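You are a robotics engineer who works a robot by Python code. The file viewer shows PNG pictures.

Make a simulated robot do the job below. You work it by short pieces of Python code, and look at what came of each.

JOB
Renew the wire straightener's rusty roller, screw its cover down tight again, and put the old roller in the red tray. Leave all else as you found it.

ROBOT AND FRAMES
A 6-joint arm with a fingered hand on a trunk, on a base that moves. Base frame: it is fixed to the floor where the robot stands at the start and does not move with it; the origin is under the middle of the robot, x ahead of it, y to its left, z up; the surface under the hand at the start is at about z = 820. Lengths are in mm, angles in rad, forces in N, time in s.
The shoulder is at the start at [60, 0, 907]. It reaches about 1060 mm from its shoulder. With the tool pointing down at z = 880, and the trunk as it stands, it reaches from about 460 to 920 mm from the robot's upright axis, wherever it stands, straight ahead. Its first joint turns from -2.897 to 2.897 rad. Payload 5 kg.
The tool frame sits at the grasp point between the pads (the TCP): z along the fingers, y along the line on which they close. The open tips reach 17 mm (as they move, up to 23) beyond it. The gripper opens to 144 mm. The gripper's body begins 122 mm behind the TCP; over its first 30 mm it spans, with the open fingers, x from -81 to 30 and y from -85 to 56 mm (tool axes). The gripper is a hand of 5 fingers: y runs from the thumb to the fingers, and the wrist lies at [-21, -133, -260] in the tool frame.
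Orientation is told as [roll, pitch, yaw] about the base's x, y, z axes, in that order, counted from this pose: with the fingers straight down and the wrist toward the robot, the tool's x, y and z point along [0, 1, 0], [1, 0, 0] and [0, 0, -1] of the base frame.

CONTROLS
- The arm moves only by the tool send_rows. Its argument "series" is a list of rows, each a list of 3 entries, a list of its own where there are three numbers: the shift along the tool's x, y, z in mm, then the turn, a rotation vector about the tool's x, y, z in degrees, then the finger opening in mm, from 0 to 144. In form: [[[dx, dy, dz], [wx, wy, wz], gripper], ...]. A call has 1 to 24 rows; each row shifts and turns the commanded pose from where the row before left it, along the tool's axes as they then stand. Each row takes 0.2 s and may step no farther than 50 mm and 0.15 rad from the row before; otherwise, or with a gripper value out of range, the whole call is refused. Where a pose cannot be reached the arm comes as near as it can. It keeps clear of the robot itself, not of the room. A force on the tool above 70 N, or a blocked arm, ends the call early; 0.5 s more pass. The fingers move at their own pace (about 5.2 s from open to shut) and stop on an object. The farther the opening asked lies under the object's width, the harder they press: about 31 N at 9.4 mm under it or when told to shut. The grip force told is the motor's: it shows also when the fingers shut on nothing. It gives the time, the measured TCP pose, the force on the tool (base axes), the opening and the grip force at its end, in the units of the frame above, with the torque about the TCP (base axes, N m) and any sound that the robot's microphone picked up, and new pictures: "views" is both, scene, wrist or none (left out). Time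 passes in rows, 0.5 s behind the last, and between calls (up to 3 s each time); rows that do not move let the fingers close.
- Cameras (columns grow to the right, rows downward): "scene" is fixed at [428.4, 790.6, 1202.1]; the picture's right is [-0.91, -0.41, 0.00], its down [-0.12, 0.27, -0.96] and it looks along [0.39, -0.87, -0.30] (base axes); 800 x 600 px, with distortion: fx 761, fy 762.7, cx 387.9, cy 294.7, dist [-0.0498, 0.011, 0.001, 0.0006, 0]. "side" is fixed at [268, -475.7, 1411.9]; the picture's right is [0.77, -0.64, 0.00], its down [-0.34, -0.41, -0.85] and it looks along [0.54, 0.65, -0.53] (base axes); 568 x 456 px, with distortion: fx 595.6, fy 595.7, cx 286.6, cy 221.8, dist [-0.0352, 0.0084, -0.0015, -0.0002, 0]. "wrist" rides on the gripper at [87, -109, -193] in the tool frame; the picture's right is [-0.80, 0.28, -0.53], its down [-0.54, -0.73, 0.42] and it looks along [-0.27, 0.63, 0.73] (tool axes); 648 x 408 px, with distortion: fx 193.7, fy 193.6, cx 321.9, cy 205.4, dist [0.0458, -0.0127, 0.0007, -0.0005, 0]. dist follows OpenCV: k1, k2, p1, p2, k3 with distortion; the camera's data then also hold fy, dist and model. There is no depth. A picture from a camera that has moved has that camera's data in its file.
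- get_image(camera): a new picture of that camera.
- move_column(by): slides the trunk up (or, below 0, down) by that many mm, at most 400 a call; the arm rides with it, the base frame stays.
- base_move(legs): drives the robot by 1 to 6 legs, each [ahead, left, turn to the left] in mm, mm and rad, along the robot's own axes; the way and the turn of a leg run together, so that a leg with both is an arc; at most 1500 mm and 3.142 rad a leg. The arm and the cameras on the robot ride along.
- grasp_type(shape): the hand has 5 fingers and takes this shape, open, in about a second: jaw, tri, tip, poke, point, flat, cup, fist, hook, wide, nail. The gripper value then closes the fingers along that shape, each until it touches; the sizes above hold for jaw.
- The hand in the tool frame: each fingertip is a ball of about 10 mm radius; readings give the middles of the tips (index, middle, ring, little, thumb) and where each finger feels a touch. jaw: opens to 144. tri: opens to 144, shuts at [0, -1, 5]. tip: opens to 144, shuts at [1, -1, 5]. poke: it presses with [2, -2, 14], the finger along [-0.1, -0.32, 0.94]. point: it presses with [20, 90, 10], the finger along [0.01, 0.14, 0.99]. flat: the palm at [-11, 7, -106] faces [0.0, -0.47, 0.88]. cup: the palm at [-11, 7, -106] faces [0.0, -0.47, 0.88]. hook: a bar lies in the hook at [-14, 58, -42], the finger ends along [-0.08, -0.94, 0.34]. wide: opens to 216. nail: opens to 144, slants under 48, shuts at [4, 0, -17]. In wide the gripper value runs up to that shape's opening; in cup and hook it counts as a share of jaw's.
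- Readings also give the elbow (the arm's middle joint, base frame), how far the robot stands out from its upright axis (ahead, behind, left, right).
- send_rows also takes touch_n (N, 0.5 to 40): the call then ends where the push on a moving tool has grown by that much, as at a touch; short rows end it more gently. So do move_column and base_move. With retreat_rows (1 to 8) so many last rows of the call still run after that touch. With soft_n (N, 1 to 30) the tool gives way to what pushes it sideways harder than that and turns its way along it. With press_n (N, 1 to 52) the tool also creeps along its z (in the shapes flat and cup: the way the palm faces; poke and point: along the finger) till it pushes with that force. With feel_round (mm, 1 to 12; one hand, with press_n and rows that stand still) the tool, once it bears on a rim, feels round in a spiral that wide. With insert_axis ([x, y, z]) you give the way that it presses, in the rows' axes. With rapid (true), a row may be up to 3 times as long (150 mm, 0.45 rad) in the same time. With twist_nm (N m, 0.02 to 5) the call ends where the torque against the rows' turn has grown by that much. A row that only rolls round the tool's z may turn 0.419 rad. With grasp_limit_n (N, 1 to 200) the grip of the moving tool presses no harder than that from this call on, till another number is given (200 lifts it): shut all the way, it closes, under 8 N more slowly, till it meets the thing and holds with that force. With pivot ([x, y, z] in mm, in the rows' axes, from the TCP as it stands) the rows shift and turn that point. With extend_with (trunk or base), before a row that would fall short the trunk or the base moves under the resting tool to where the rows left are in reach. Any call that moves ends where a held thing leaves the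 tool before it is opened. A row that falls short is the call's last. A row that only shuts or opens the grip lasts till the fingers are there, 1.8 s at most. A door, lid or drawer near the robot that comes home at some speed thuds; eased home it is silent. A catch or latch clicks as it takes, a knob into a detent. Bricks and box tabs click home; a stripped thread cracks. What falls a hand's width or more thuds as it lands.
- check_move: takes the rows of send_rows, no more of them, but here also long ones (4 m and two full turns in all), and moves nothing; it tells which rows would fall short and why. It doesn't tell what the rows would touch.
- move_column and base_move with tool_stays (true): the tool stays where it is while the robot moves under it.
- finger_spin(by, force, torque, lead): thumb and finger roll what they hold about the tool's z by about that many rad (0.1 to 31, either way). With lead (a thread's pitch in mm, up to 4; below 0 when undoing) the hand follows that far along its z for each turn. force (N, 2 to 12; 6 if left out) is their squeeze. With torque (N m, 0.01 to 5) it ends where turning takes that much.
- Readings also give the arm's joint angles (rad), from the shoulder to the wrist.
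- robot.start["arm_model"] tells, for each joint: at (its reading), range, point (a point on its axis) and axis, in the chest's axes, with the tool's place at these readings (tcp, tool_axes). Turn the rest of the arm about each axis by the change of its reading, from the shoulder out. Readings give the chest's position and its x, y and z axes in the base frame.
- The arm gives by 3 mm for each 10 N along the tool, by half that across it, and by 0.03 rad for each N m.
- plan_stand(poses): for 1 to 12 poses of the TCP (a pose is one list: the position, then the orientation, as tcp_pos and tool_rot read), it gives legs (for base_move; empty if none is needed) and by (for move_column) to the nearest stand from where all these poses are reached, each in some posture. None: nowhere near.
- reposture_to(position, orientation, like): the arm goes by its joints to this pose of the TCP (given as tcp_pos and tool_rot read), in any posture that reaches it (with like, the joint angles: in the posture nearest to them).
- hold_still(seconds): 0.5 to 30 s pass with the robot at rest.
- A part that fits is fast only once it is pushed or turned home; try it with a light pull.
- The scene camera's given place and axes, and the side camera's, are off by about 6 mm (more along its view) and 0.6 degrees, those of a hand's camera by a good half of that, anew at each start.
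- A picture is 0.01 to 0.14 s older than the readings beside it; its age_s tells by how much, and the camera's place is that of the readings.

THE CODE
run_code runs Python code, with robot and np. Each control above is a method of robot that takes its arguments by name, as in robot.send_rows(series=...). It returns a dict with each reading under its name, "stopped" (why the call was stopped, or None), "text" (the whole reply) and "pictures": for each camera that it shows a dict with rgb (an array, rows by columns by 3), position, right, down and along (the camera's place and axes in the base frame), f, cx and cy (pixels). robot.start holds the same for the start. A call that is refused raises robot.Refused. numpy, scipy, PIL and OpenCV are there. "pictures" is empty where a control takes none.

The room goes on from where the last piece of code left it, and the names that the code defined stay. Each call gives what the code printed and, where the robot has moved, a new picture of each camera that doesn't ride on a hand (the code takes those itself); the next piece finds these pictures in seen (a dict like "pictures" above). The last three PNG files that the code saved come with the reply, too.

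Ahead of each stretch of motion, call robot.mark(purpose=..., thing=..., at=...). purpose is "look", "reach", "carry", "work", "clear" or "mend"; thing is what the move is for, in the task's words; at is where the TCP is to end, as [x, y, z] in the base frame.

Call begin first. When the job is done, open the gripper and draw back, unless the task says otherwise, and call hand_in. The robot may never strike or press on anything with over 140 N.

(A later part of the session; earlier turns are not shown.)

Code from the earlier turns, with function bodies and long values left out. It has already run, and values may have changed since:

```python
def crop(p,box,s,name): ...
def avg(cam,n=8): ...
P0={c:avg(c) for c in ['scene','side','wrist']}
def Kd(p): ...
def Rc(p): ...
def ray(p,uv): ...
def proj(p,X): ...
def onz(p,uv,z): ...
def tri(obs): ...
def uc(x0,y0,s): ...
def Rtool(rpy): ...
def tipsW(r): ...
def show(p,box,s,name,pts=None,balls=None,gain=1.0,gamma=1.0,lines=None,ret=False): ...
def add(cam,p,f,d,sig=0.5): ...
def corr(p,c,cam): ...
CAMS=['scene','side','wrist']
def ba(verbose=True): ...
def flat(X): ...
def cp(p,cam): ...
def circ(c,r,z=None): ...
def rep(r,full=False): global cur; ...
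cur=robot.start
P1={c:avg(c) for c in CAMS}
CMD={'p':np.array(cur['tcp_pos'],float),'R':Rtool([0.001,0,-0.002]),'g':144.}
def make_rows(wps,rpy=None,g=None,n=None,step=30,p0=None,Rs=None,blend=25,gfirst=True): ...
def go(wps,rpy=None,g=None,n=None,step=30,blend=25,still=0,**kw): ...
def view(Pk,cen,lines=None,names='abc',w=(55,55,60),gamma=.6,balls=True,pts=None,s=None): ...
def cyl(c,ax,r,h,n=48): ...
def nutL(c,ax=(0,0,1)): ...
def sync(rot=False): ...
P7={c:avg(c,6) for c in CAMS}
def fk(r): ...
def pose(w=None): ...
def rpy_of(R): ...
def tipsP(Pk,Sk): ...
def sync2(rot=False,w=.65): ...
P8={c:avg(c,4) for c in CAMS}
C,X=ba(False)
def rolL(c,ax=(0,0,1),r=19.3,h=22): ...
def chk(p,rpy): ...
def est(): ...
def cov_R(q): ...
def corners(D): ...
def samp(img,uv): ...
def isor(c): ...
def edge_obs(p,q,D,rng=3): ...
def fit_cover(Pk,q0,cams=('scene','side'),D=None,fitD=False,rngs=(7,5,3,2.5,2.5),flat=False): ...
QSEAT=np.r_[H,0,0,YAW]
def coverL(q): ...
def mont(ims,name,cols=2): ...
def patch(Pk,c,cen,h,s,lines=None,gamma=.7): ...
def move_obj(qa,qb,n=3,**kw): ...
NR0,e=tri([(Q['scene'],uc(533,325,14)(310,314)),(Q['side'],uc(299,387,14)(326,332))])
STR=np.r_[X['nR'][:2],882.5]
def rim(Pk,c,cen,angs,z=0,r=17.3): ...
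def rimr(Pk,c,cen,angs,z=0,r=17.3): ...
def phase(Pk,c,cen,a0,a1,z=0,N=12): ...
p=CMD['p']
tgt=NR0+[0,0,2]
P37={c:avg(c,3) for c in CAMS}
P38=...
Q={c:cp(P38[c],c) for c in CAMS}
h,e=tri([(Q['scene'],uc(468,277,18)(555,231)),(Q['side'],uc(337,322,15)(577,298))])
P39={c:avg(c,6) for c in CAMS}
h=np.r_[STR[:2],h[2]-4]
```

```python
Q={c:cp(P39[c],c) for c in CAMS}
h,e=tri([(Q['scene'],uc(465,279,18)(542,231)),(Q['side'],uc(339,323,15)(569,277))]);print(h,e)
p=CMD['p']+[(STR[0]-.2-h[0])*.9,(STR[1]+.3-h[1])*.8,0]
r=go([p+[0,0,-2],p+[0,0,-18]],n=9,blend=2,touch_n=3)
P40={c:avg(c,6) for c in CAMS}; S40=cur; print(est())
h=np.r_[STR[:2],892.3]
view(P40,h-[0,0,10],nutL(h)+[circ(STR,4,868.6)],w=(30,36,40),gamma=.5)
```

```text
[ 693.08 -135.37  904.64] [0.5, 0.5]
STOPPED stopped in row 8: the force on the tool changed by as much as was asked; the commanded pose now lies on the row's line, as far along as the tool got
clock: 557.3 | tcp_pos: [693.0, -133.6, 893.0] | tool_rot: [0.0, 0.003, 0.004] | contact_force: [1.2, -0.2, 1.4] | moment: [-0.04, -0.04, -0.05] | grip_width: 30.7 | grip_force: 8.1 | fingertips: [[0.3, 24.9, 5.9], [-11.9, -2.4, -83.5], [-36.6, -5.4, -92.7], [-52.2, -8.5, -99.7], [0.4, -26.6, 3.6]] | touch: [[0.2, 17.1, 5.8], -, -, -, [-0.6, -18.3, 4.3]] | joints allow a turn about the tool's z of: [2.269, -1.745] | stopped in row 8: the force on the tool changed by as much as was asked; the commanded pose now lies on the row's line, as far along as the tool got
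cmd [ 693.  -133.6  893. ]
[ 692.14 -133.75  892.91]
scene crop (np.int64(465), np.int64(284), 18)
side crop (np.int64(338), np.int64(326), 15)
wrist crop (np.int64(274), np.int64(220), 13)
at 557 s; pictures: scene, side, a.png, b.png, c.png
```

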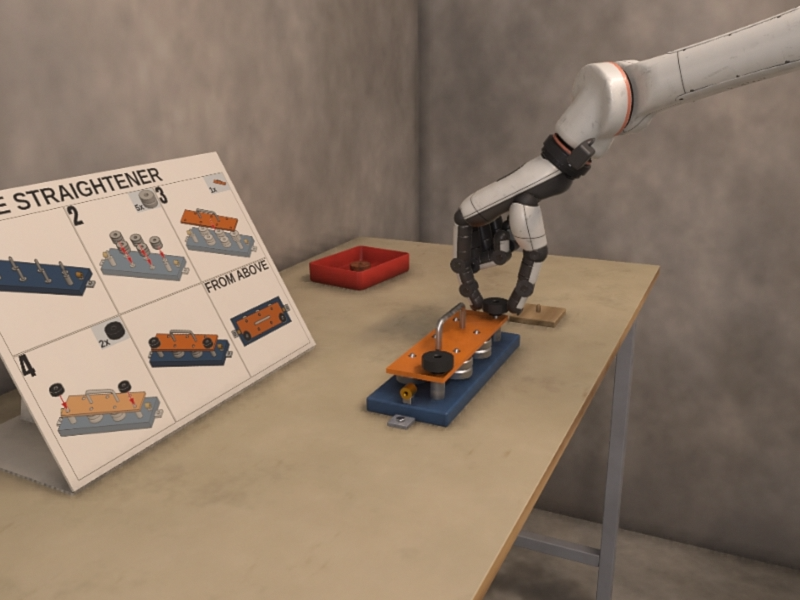

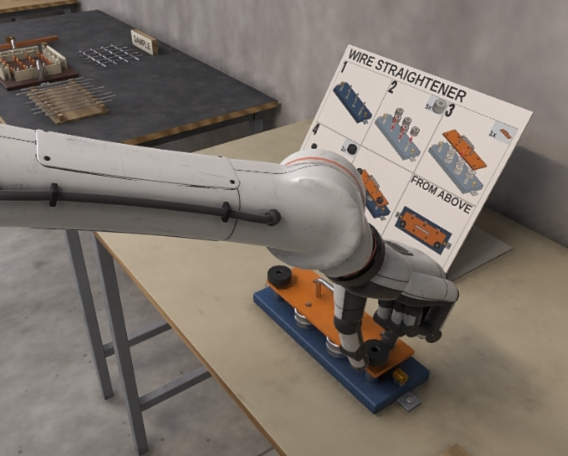

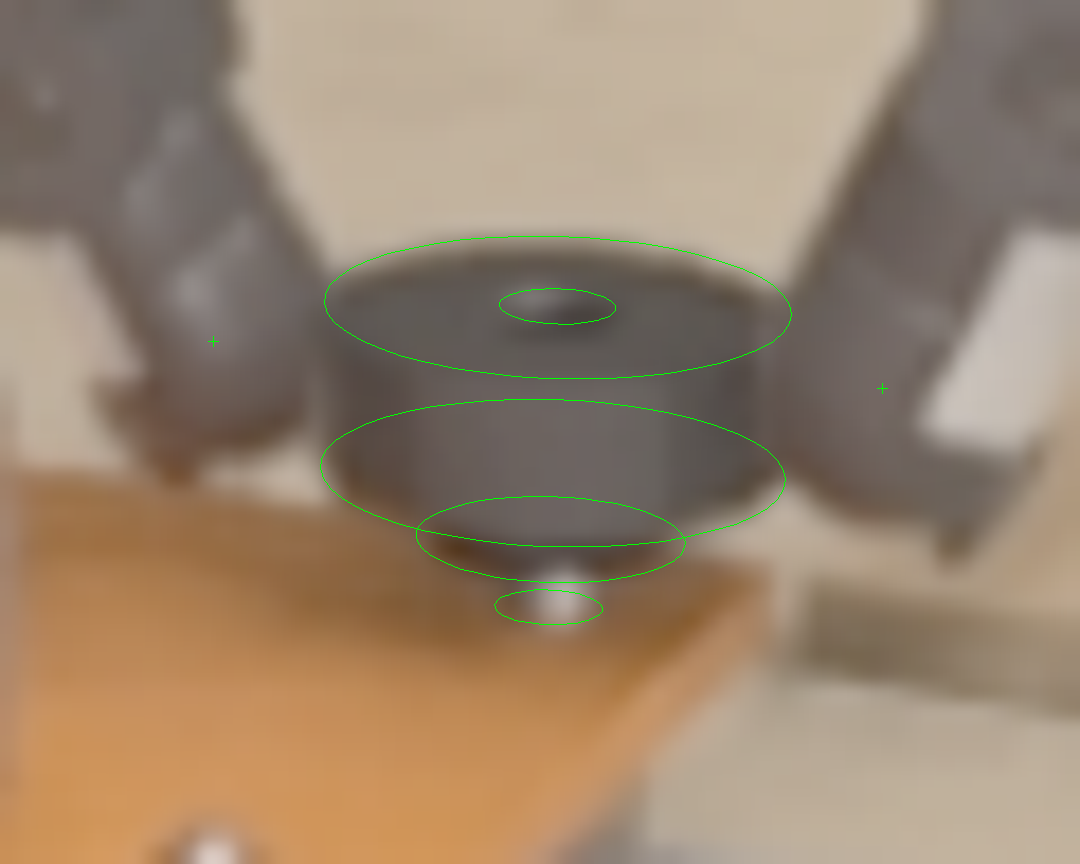

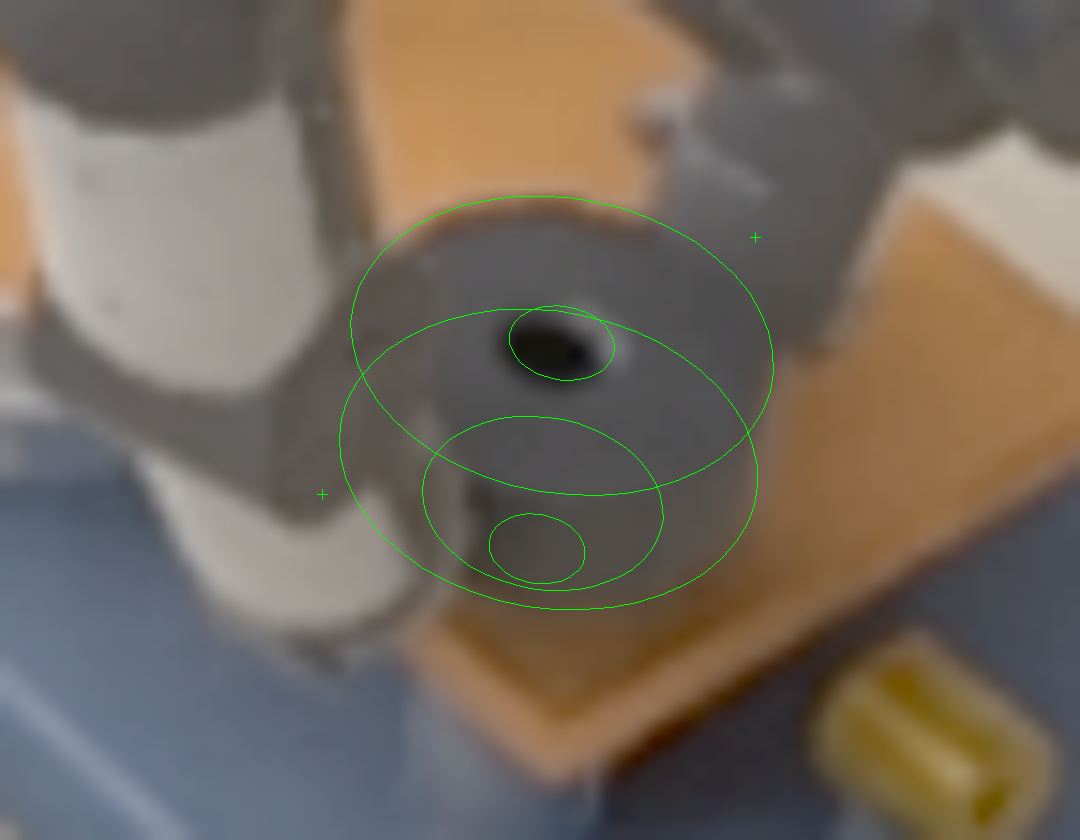

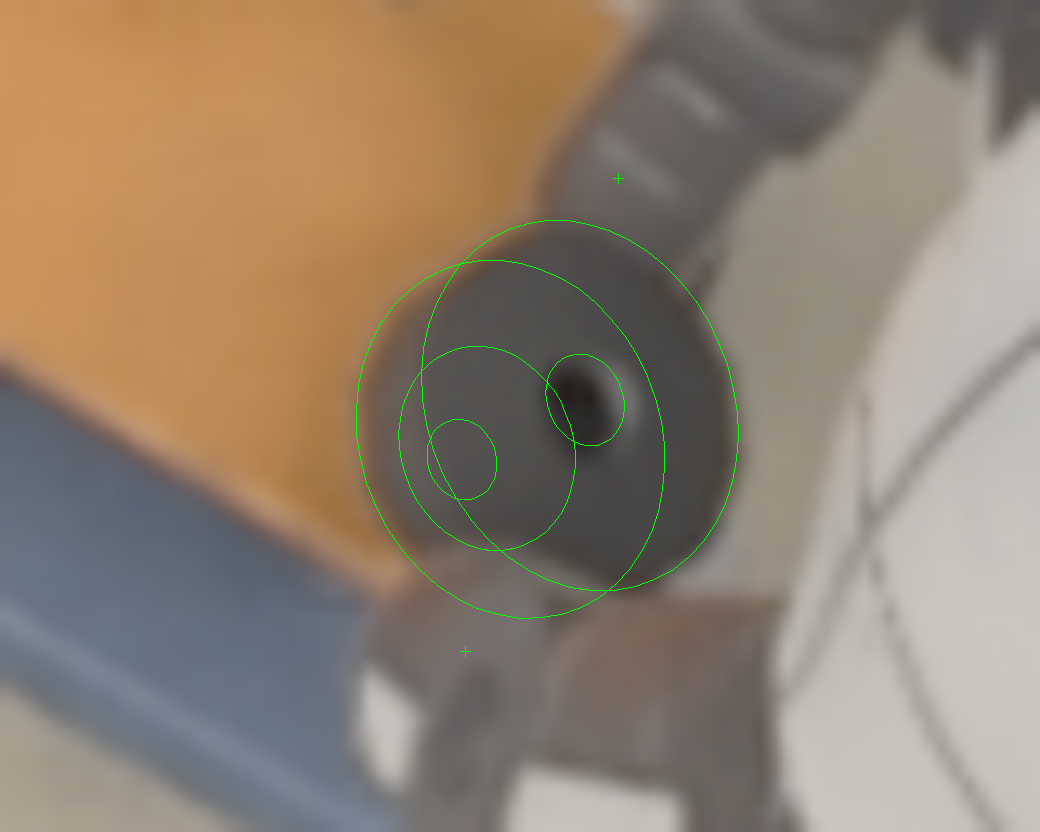

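```python
robot.mark(purpose='work',thing='right cover nut',at=[691.8,-135,888])
r=rep(robot.finger_spin(by=4*np.pi,force=6,lead=1.25))
P41={c:avg(c,3) for c in CAMS}
A=np.arange(-35,36,5.)
z0=rim(P0,'scene',X['nR'],A).mean(); z1=rim(P41,'scene',X['nR'],A,1.5).mean()+1.5; print('left to go',z1-z0)
if 'stopped' not in r['text'] and z1-z0<3.5:
    r=rep(robot.finger_spin(by=4*np.pi,force=8,lead=1.25))
P42={c:avg(c,6) for c in CAMS}; S42=cur; print(est())
for n,Pk in [('P0',P0),('P1',P1),('P7',P7),('P8',P8),('P42',P42)]:
    e=rim(Pk,'scene',X['nR'],A); print(n,e.mean().round(2),e,phase(Pk,'side',X['nR'],0,110))
mont([patch(Pk,c,X['nR']-[0,0,8],22,14,nutL(X['nR']),gamma=.5) for Pk in (P1,P42) for c in ('scene','side')],'b.png')
```

```text
clock: 593.3 | tcp_pos: [692.6, -133.9, 890.6] | tool_rot: [0.0, 0.003, 0.004] | contact_force: [-0.3, -0.5, 0.7] | moment: [0.03, 0.02, -0.01] | grip_width: 36.9 | grip_force: 0.0 | fingertips: [[6.5, 28.0, 5.7], [-11.6, -3.8, -72.5], [-35.5, -8.8, -84.3], [-51.2, -10.5, -92.9], [-8.2, -30.4, 4.1]] | fingers rolled: 12.584 | strokes: 18
left to go 1.3602984032275365
clock: 647.5 | tcp_pos: [693.2, -134.1, 885.2] | tool_rot: [0.024, -0.013, -0.642] | contact_force: [0.0, -0.4, -0.8] | mean force: [-0.1, -0.47, 0.51] | moment: [-0.02, 0.0, -0.01] | grip_width: 60.3 | grip_force: 0.0 | fingertips: [[0.1, 41.1, 5.8], [-13.3, -5.2, -68.1], [-35.2, -11.0, -79.0], [-52.5, -11.4, -89.2], [-0.7, -40.6, 4.1]] | fingers rolled: 8.063 | strokes: 13 | stopped: it turns too hard, or the strokes slip, at about 0.55 N m
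[ 693.38 -133.88  884.98]
P0 -0.53 [-0.49 -0.54 -0.6  -0.63 -0.54 -0.69 -0.78 -0.68 -0.27 -0.12 -0.27 -0.48
 -0.66 -0.69 -0.53] [29.67  0.22  0.1 ]
P1 -0.53 [-0.47 -0.54 -0.63 -0.64 -0.53 -0.68 -0.78 -0.68 -0.25 -0.12 -0.27 -0.48
 -0.67 -0.71 -0.55] [29.56  0.23  0.11]
P7 -0.51 [-0.41 -0.51 -0.55 -0.49 -0.44 -0.62 -0.75 -0.69 -0.37 -0.25 -0.35 -0.48
 -0.63 -0.64 -0.5 ] [29.8   0.34  0.22]
P8 -0.46 [-0.4  -0.37 -0.45 -0.42 -0.39 -0.54 -0.7  -0.67 -0.35 -0.22 -0.36 -0.47
 -0.58 -0.58 -0.41] [29.45  0.8   1.25]
P42 -0.59 [-0.61 -0.56 -0.58 -0.62 -0.66 -0.71 -0.74 -0.68 -0.33 -0.27 -0.55 -0.7
 -0.67 -0.67 -0.53] [23.95  1.9   5.69]
scene (473, 288, 14)
side (352, 334, 14)
scene (473, 288, 14)
side (352, 334, 14)
at 648 s; pictures: scene, side, b.png
```

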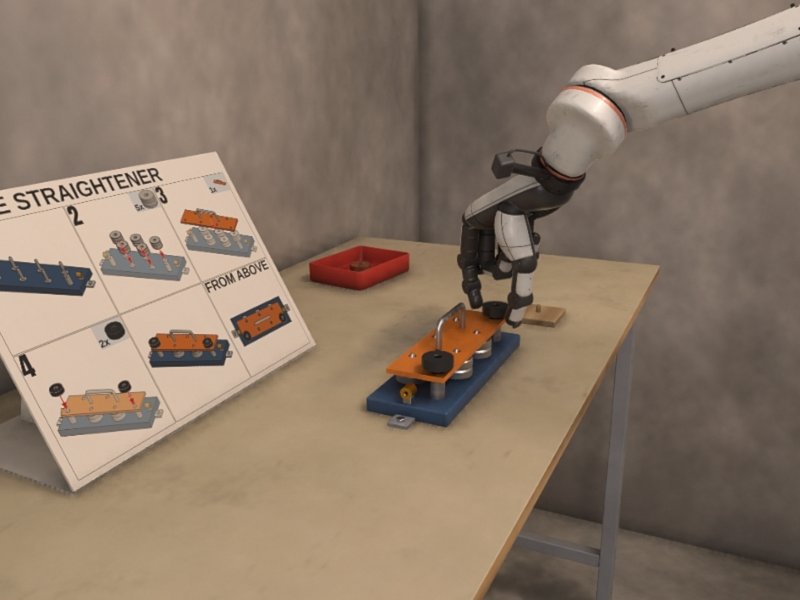

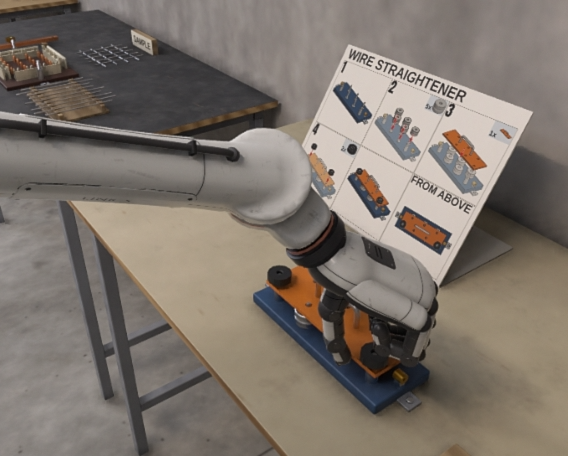

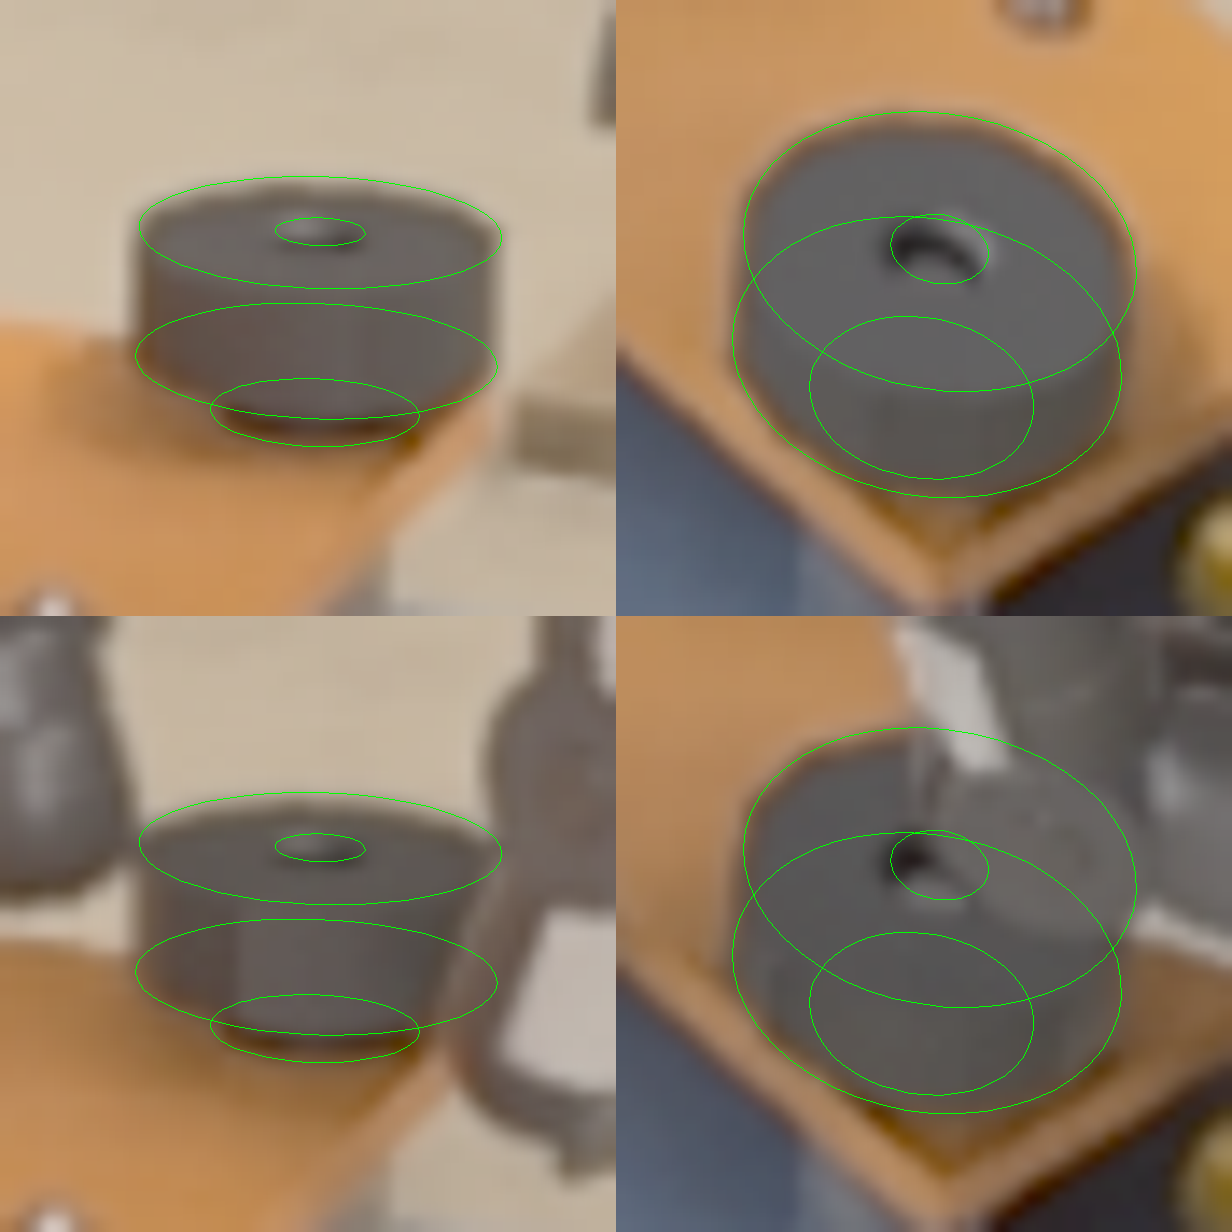

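```python
sync2(True); CMD['p']=est(); p=CMD['p']
robot.mark(purpose='clear',thing='right cover nut',at=[600,-125,1000])
r=go([[p[0],p[1],975],[600,-125,1000]],rpy=[0,0,-.2],g=100,n=9,blend=45)
PF={c:avg(c,8) for c in CAMS}
fit_cover(PF,QSEAT,rngs=(3,2.5,2.5),cams=('scene','wrist'))
A=np.arange(-35,36,5.)
print('R height',rim(P1,'scene',X['nR'],A).mean(),rim(PF,'scene',X['nR'],A).mean(),phase(P1,'side',X['nR'],0,110),phase(PF,'side',X['nR'],0,110))
A=np.arange(-20,41,5.)
print('L height',rim(P1,'side',X['nL'],A).mean(),rim(P38,'side',X['nL'],A).mean(),rim(P42,'side',X['nL'],A).mean(),phase(P1,'side',X['nL'],25,125),phase(P42,'side',X['nL'],25,125))
mont([show(Pk['scene'],(290,225,600,450),4,None,ret=True) for Pk in (P1,PF)],'a.png',cols=1)
show(PF['wrist'],(100,60,420,300),4,'c.png')
```

```text
clock: 649.7 | tcp_pos: [599.6, -124.3, 1000.3] | tool_rot: [0.002, -0.009, -0.199] | contact_force: [-0.4, 0.2, 0.7] | moment: [-0.02, 0.01, 0.01] | grip_width: 97.9 | grip_force: 0.1 | fingertips: [[-0.8, 59.7, 6.3], [-13.3, -5.2, -68.1], [-35.2, -11.0, -79.0], [-51.8, -11.8, -87.3], [-0.3, -60.5, 4.0]] | joints allow a turn about the tool's z of: [2.094, -1.745]
cmd [ 600. -125. 1000.]
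n [90, 99] med 0.12 pos [719.19 -35.26 903.79] rpy [0.0003, -0.0199, -0.0432] 
R height -0.5329696443366138 -0.6083440545689004 [29.56  0.23  0.11] [26.53  0.28  0.09]
L height -0.44879811587513324 -0.4810556840198724 -0.49158770236930976 [28.84  0.24  0.07] [26.25  0.2   0.11]
at 650 s; pictures: scene, side, a.png, c.png
```

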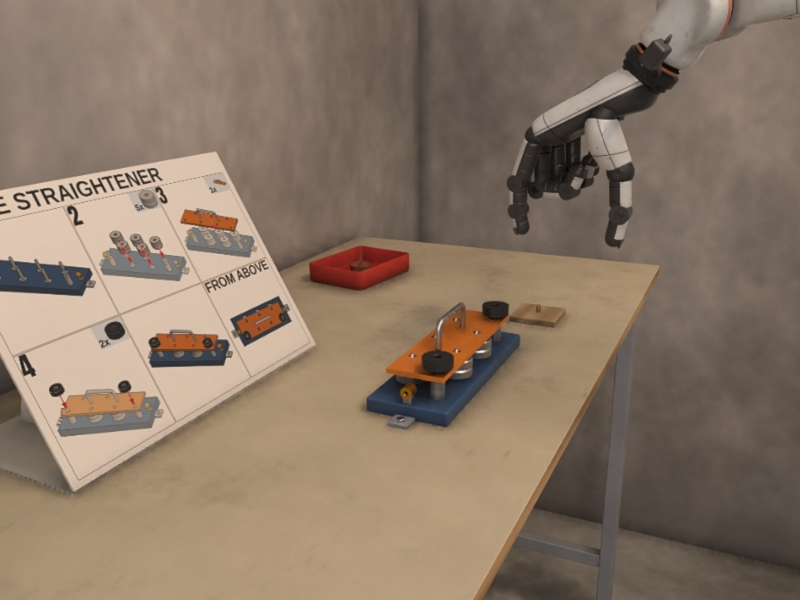

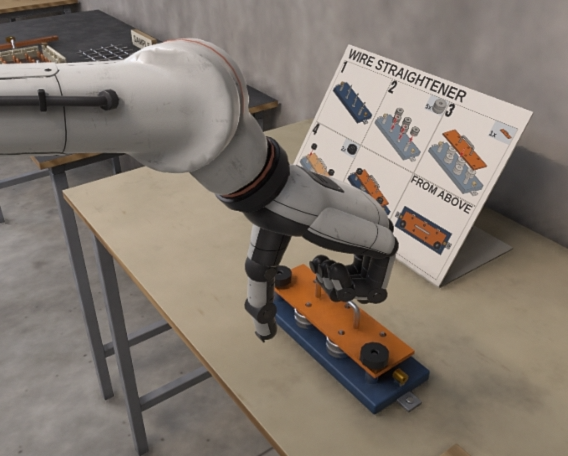

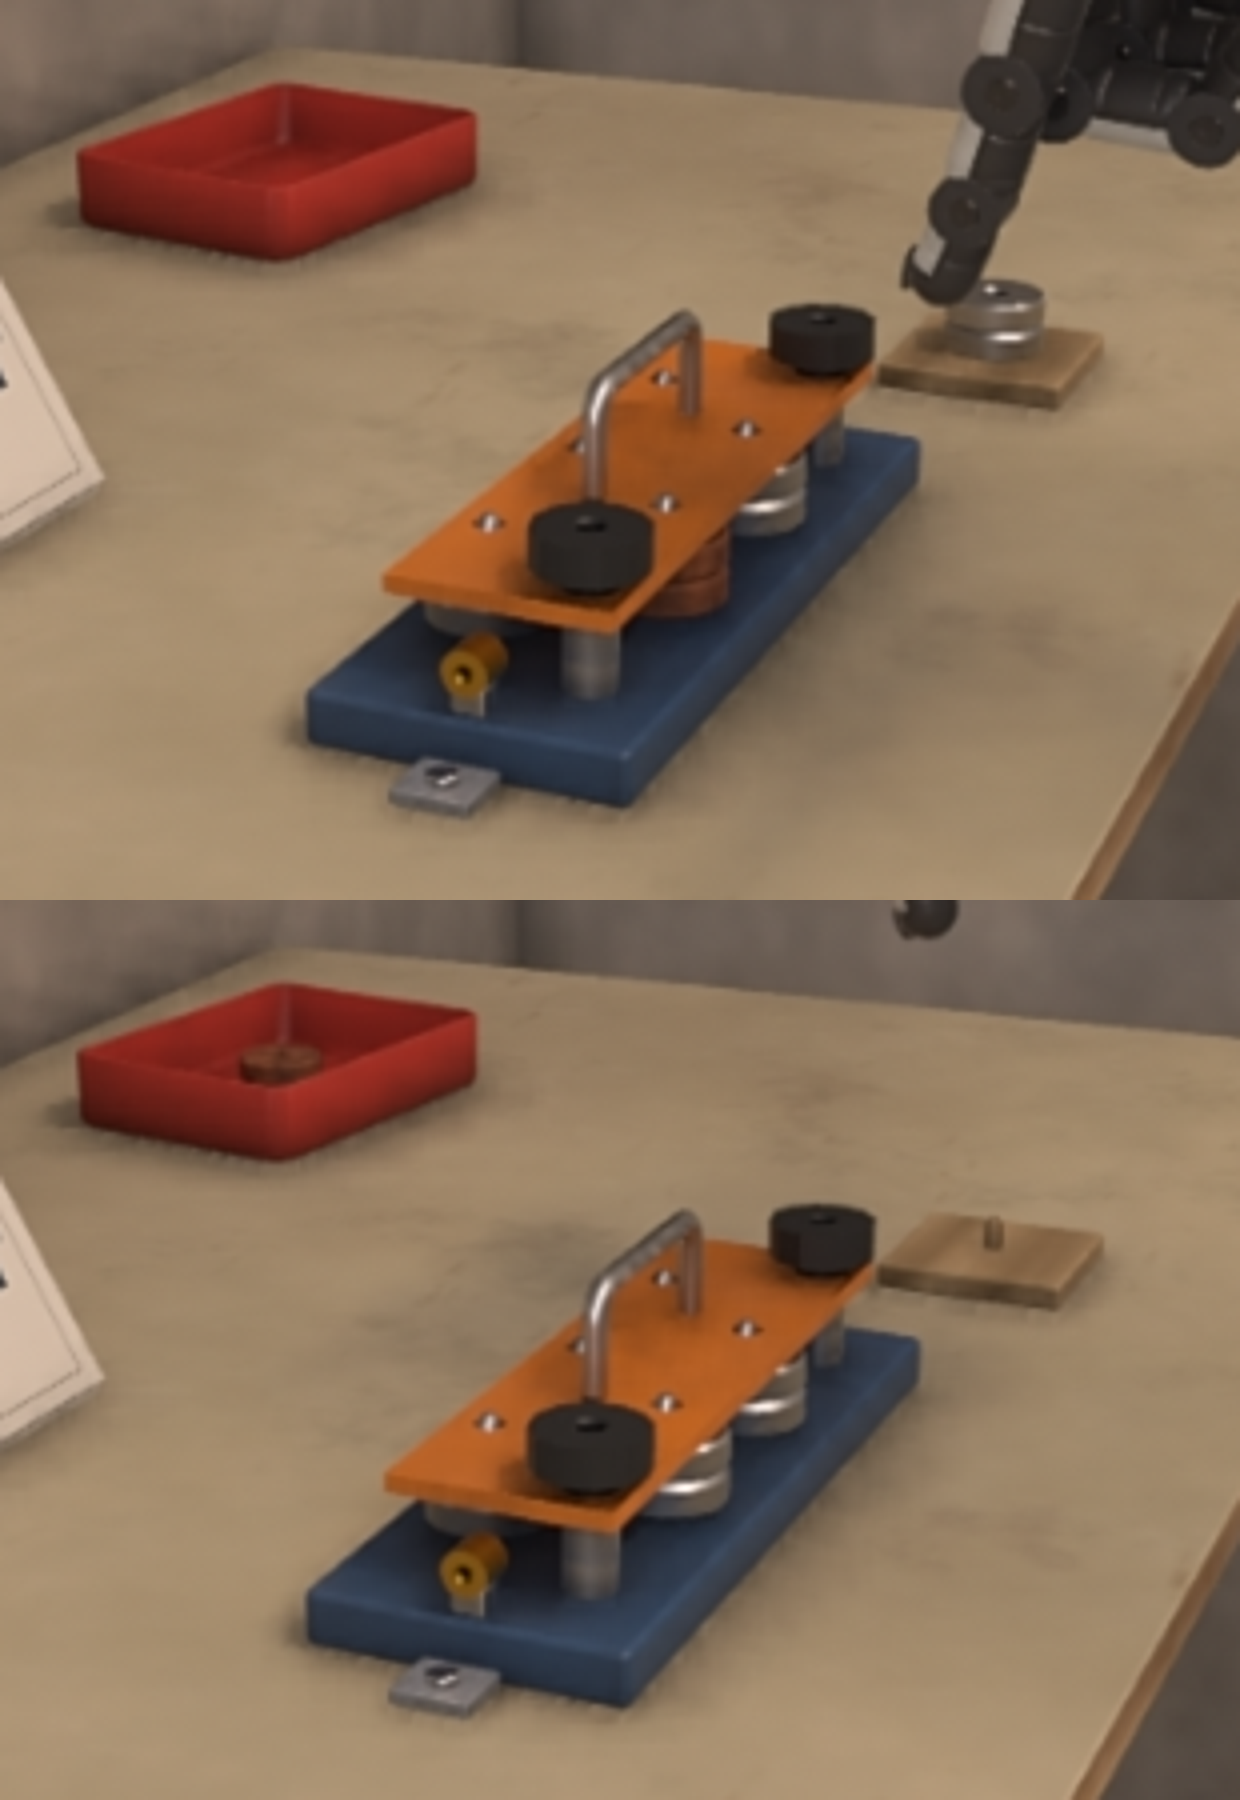

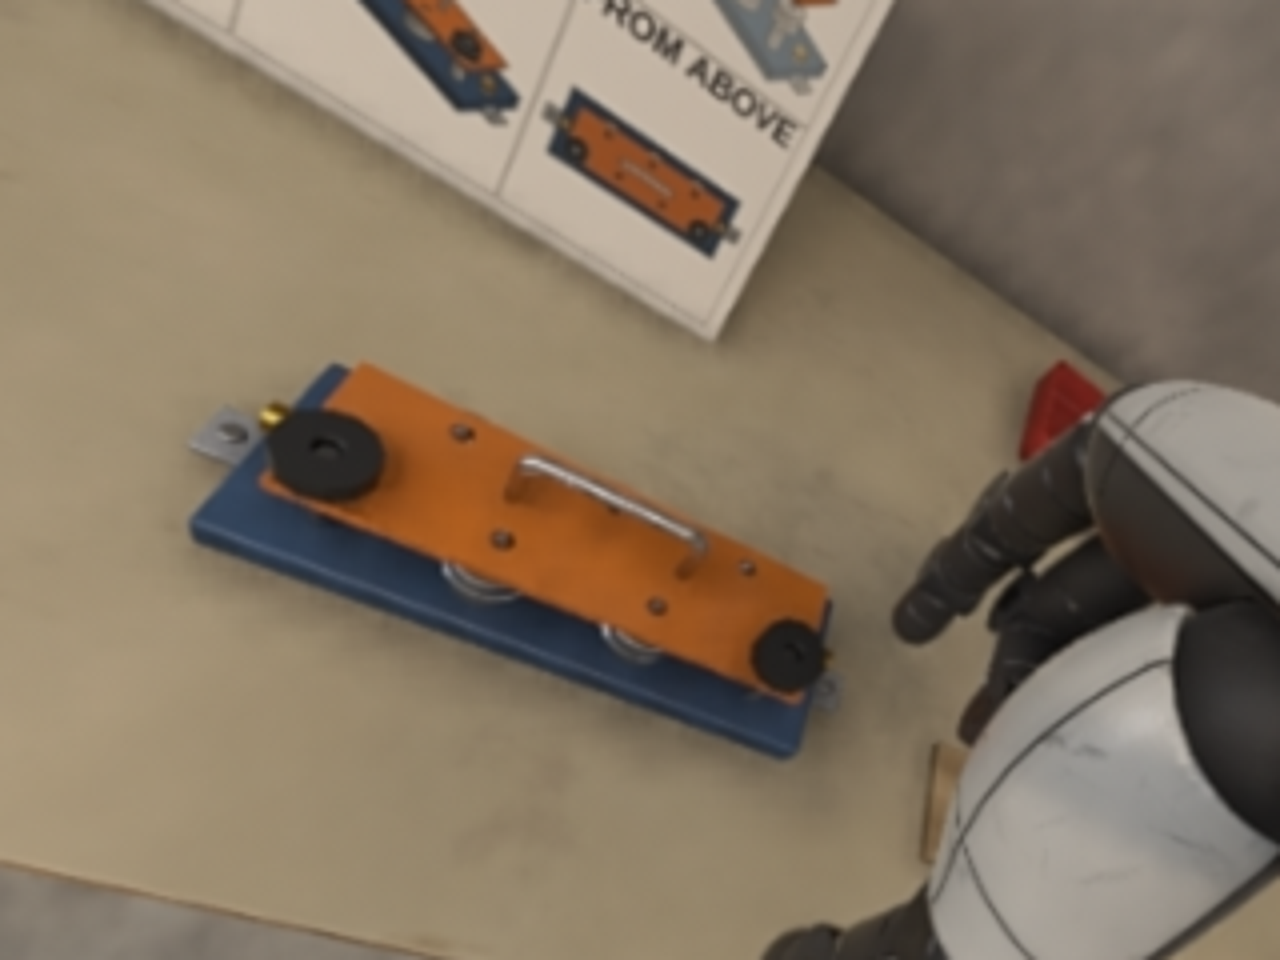

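Request:
hand_in()

```text
Handed in.
```

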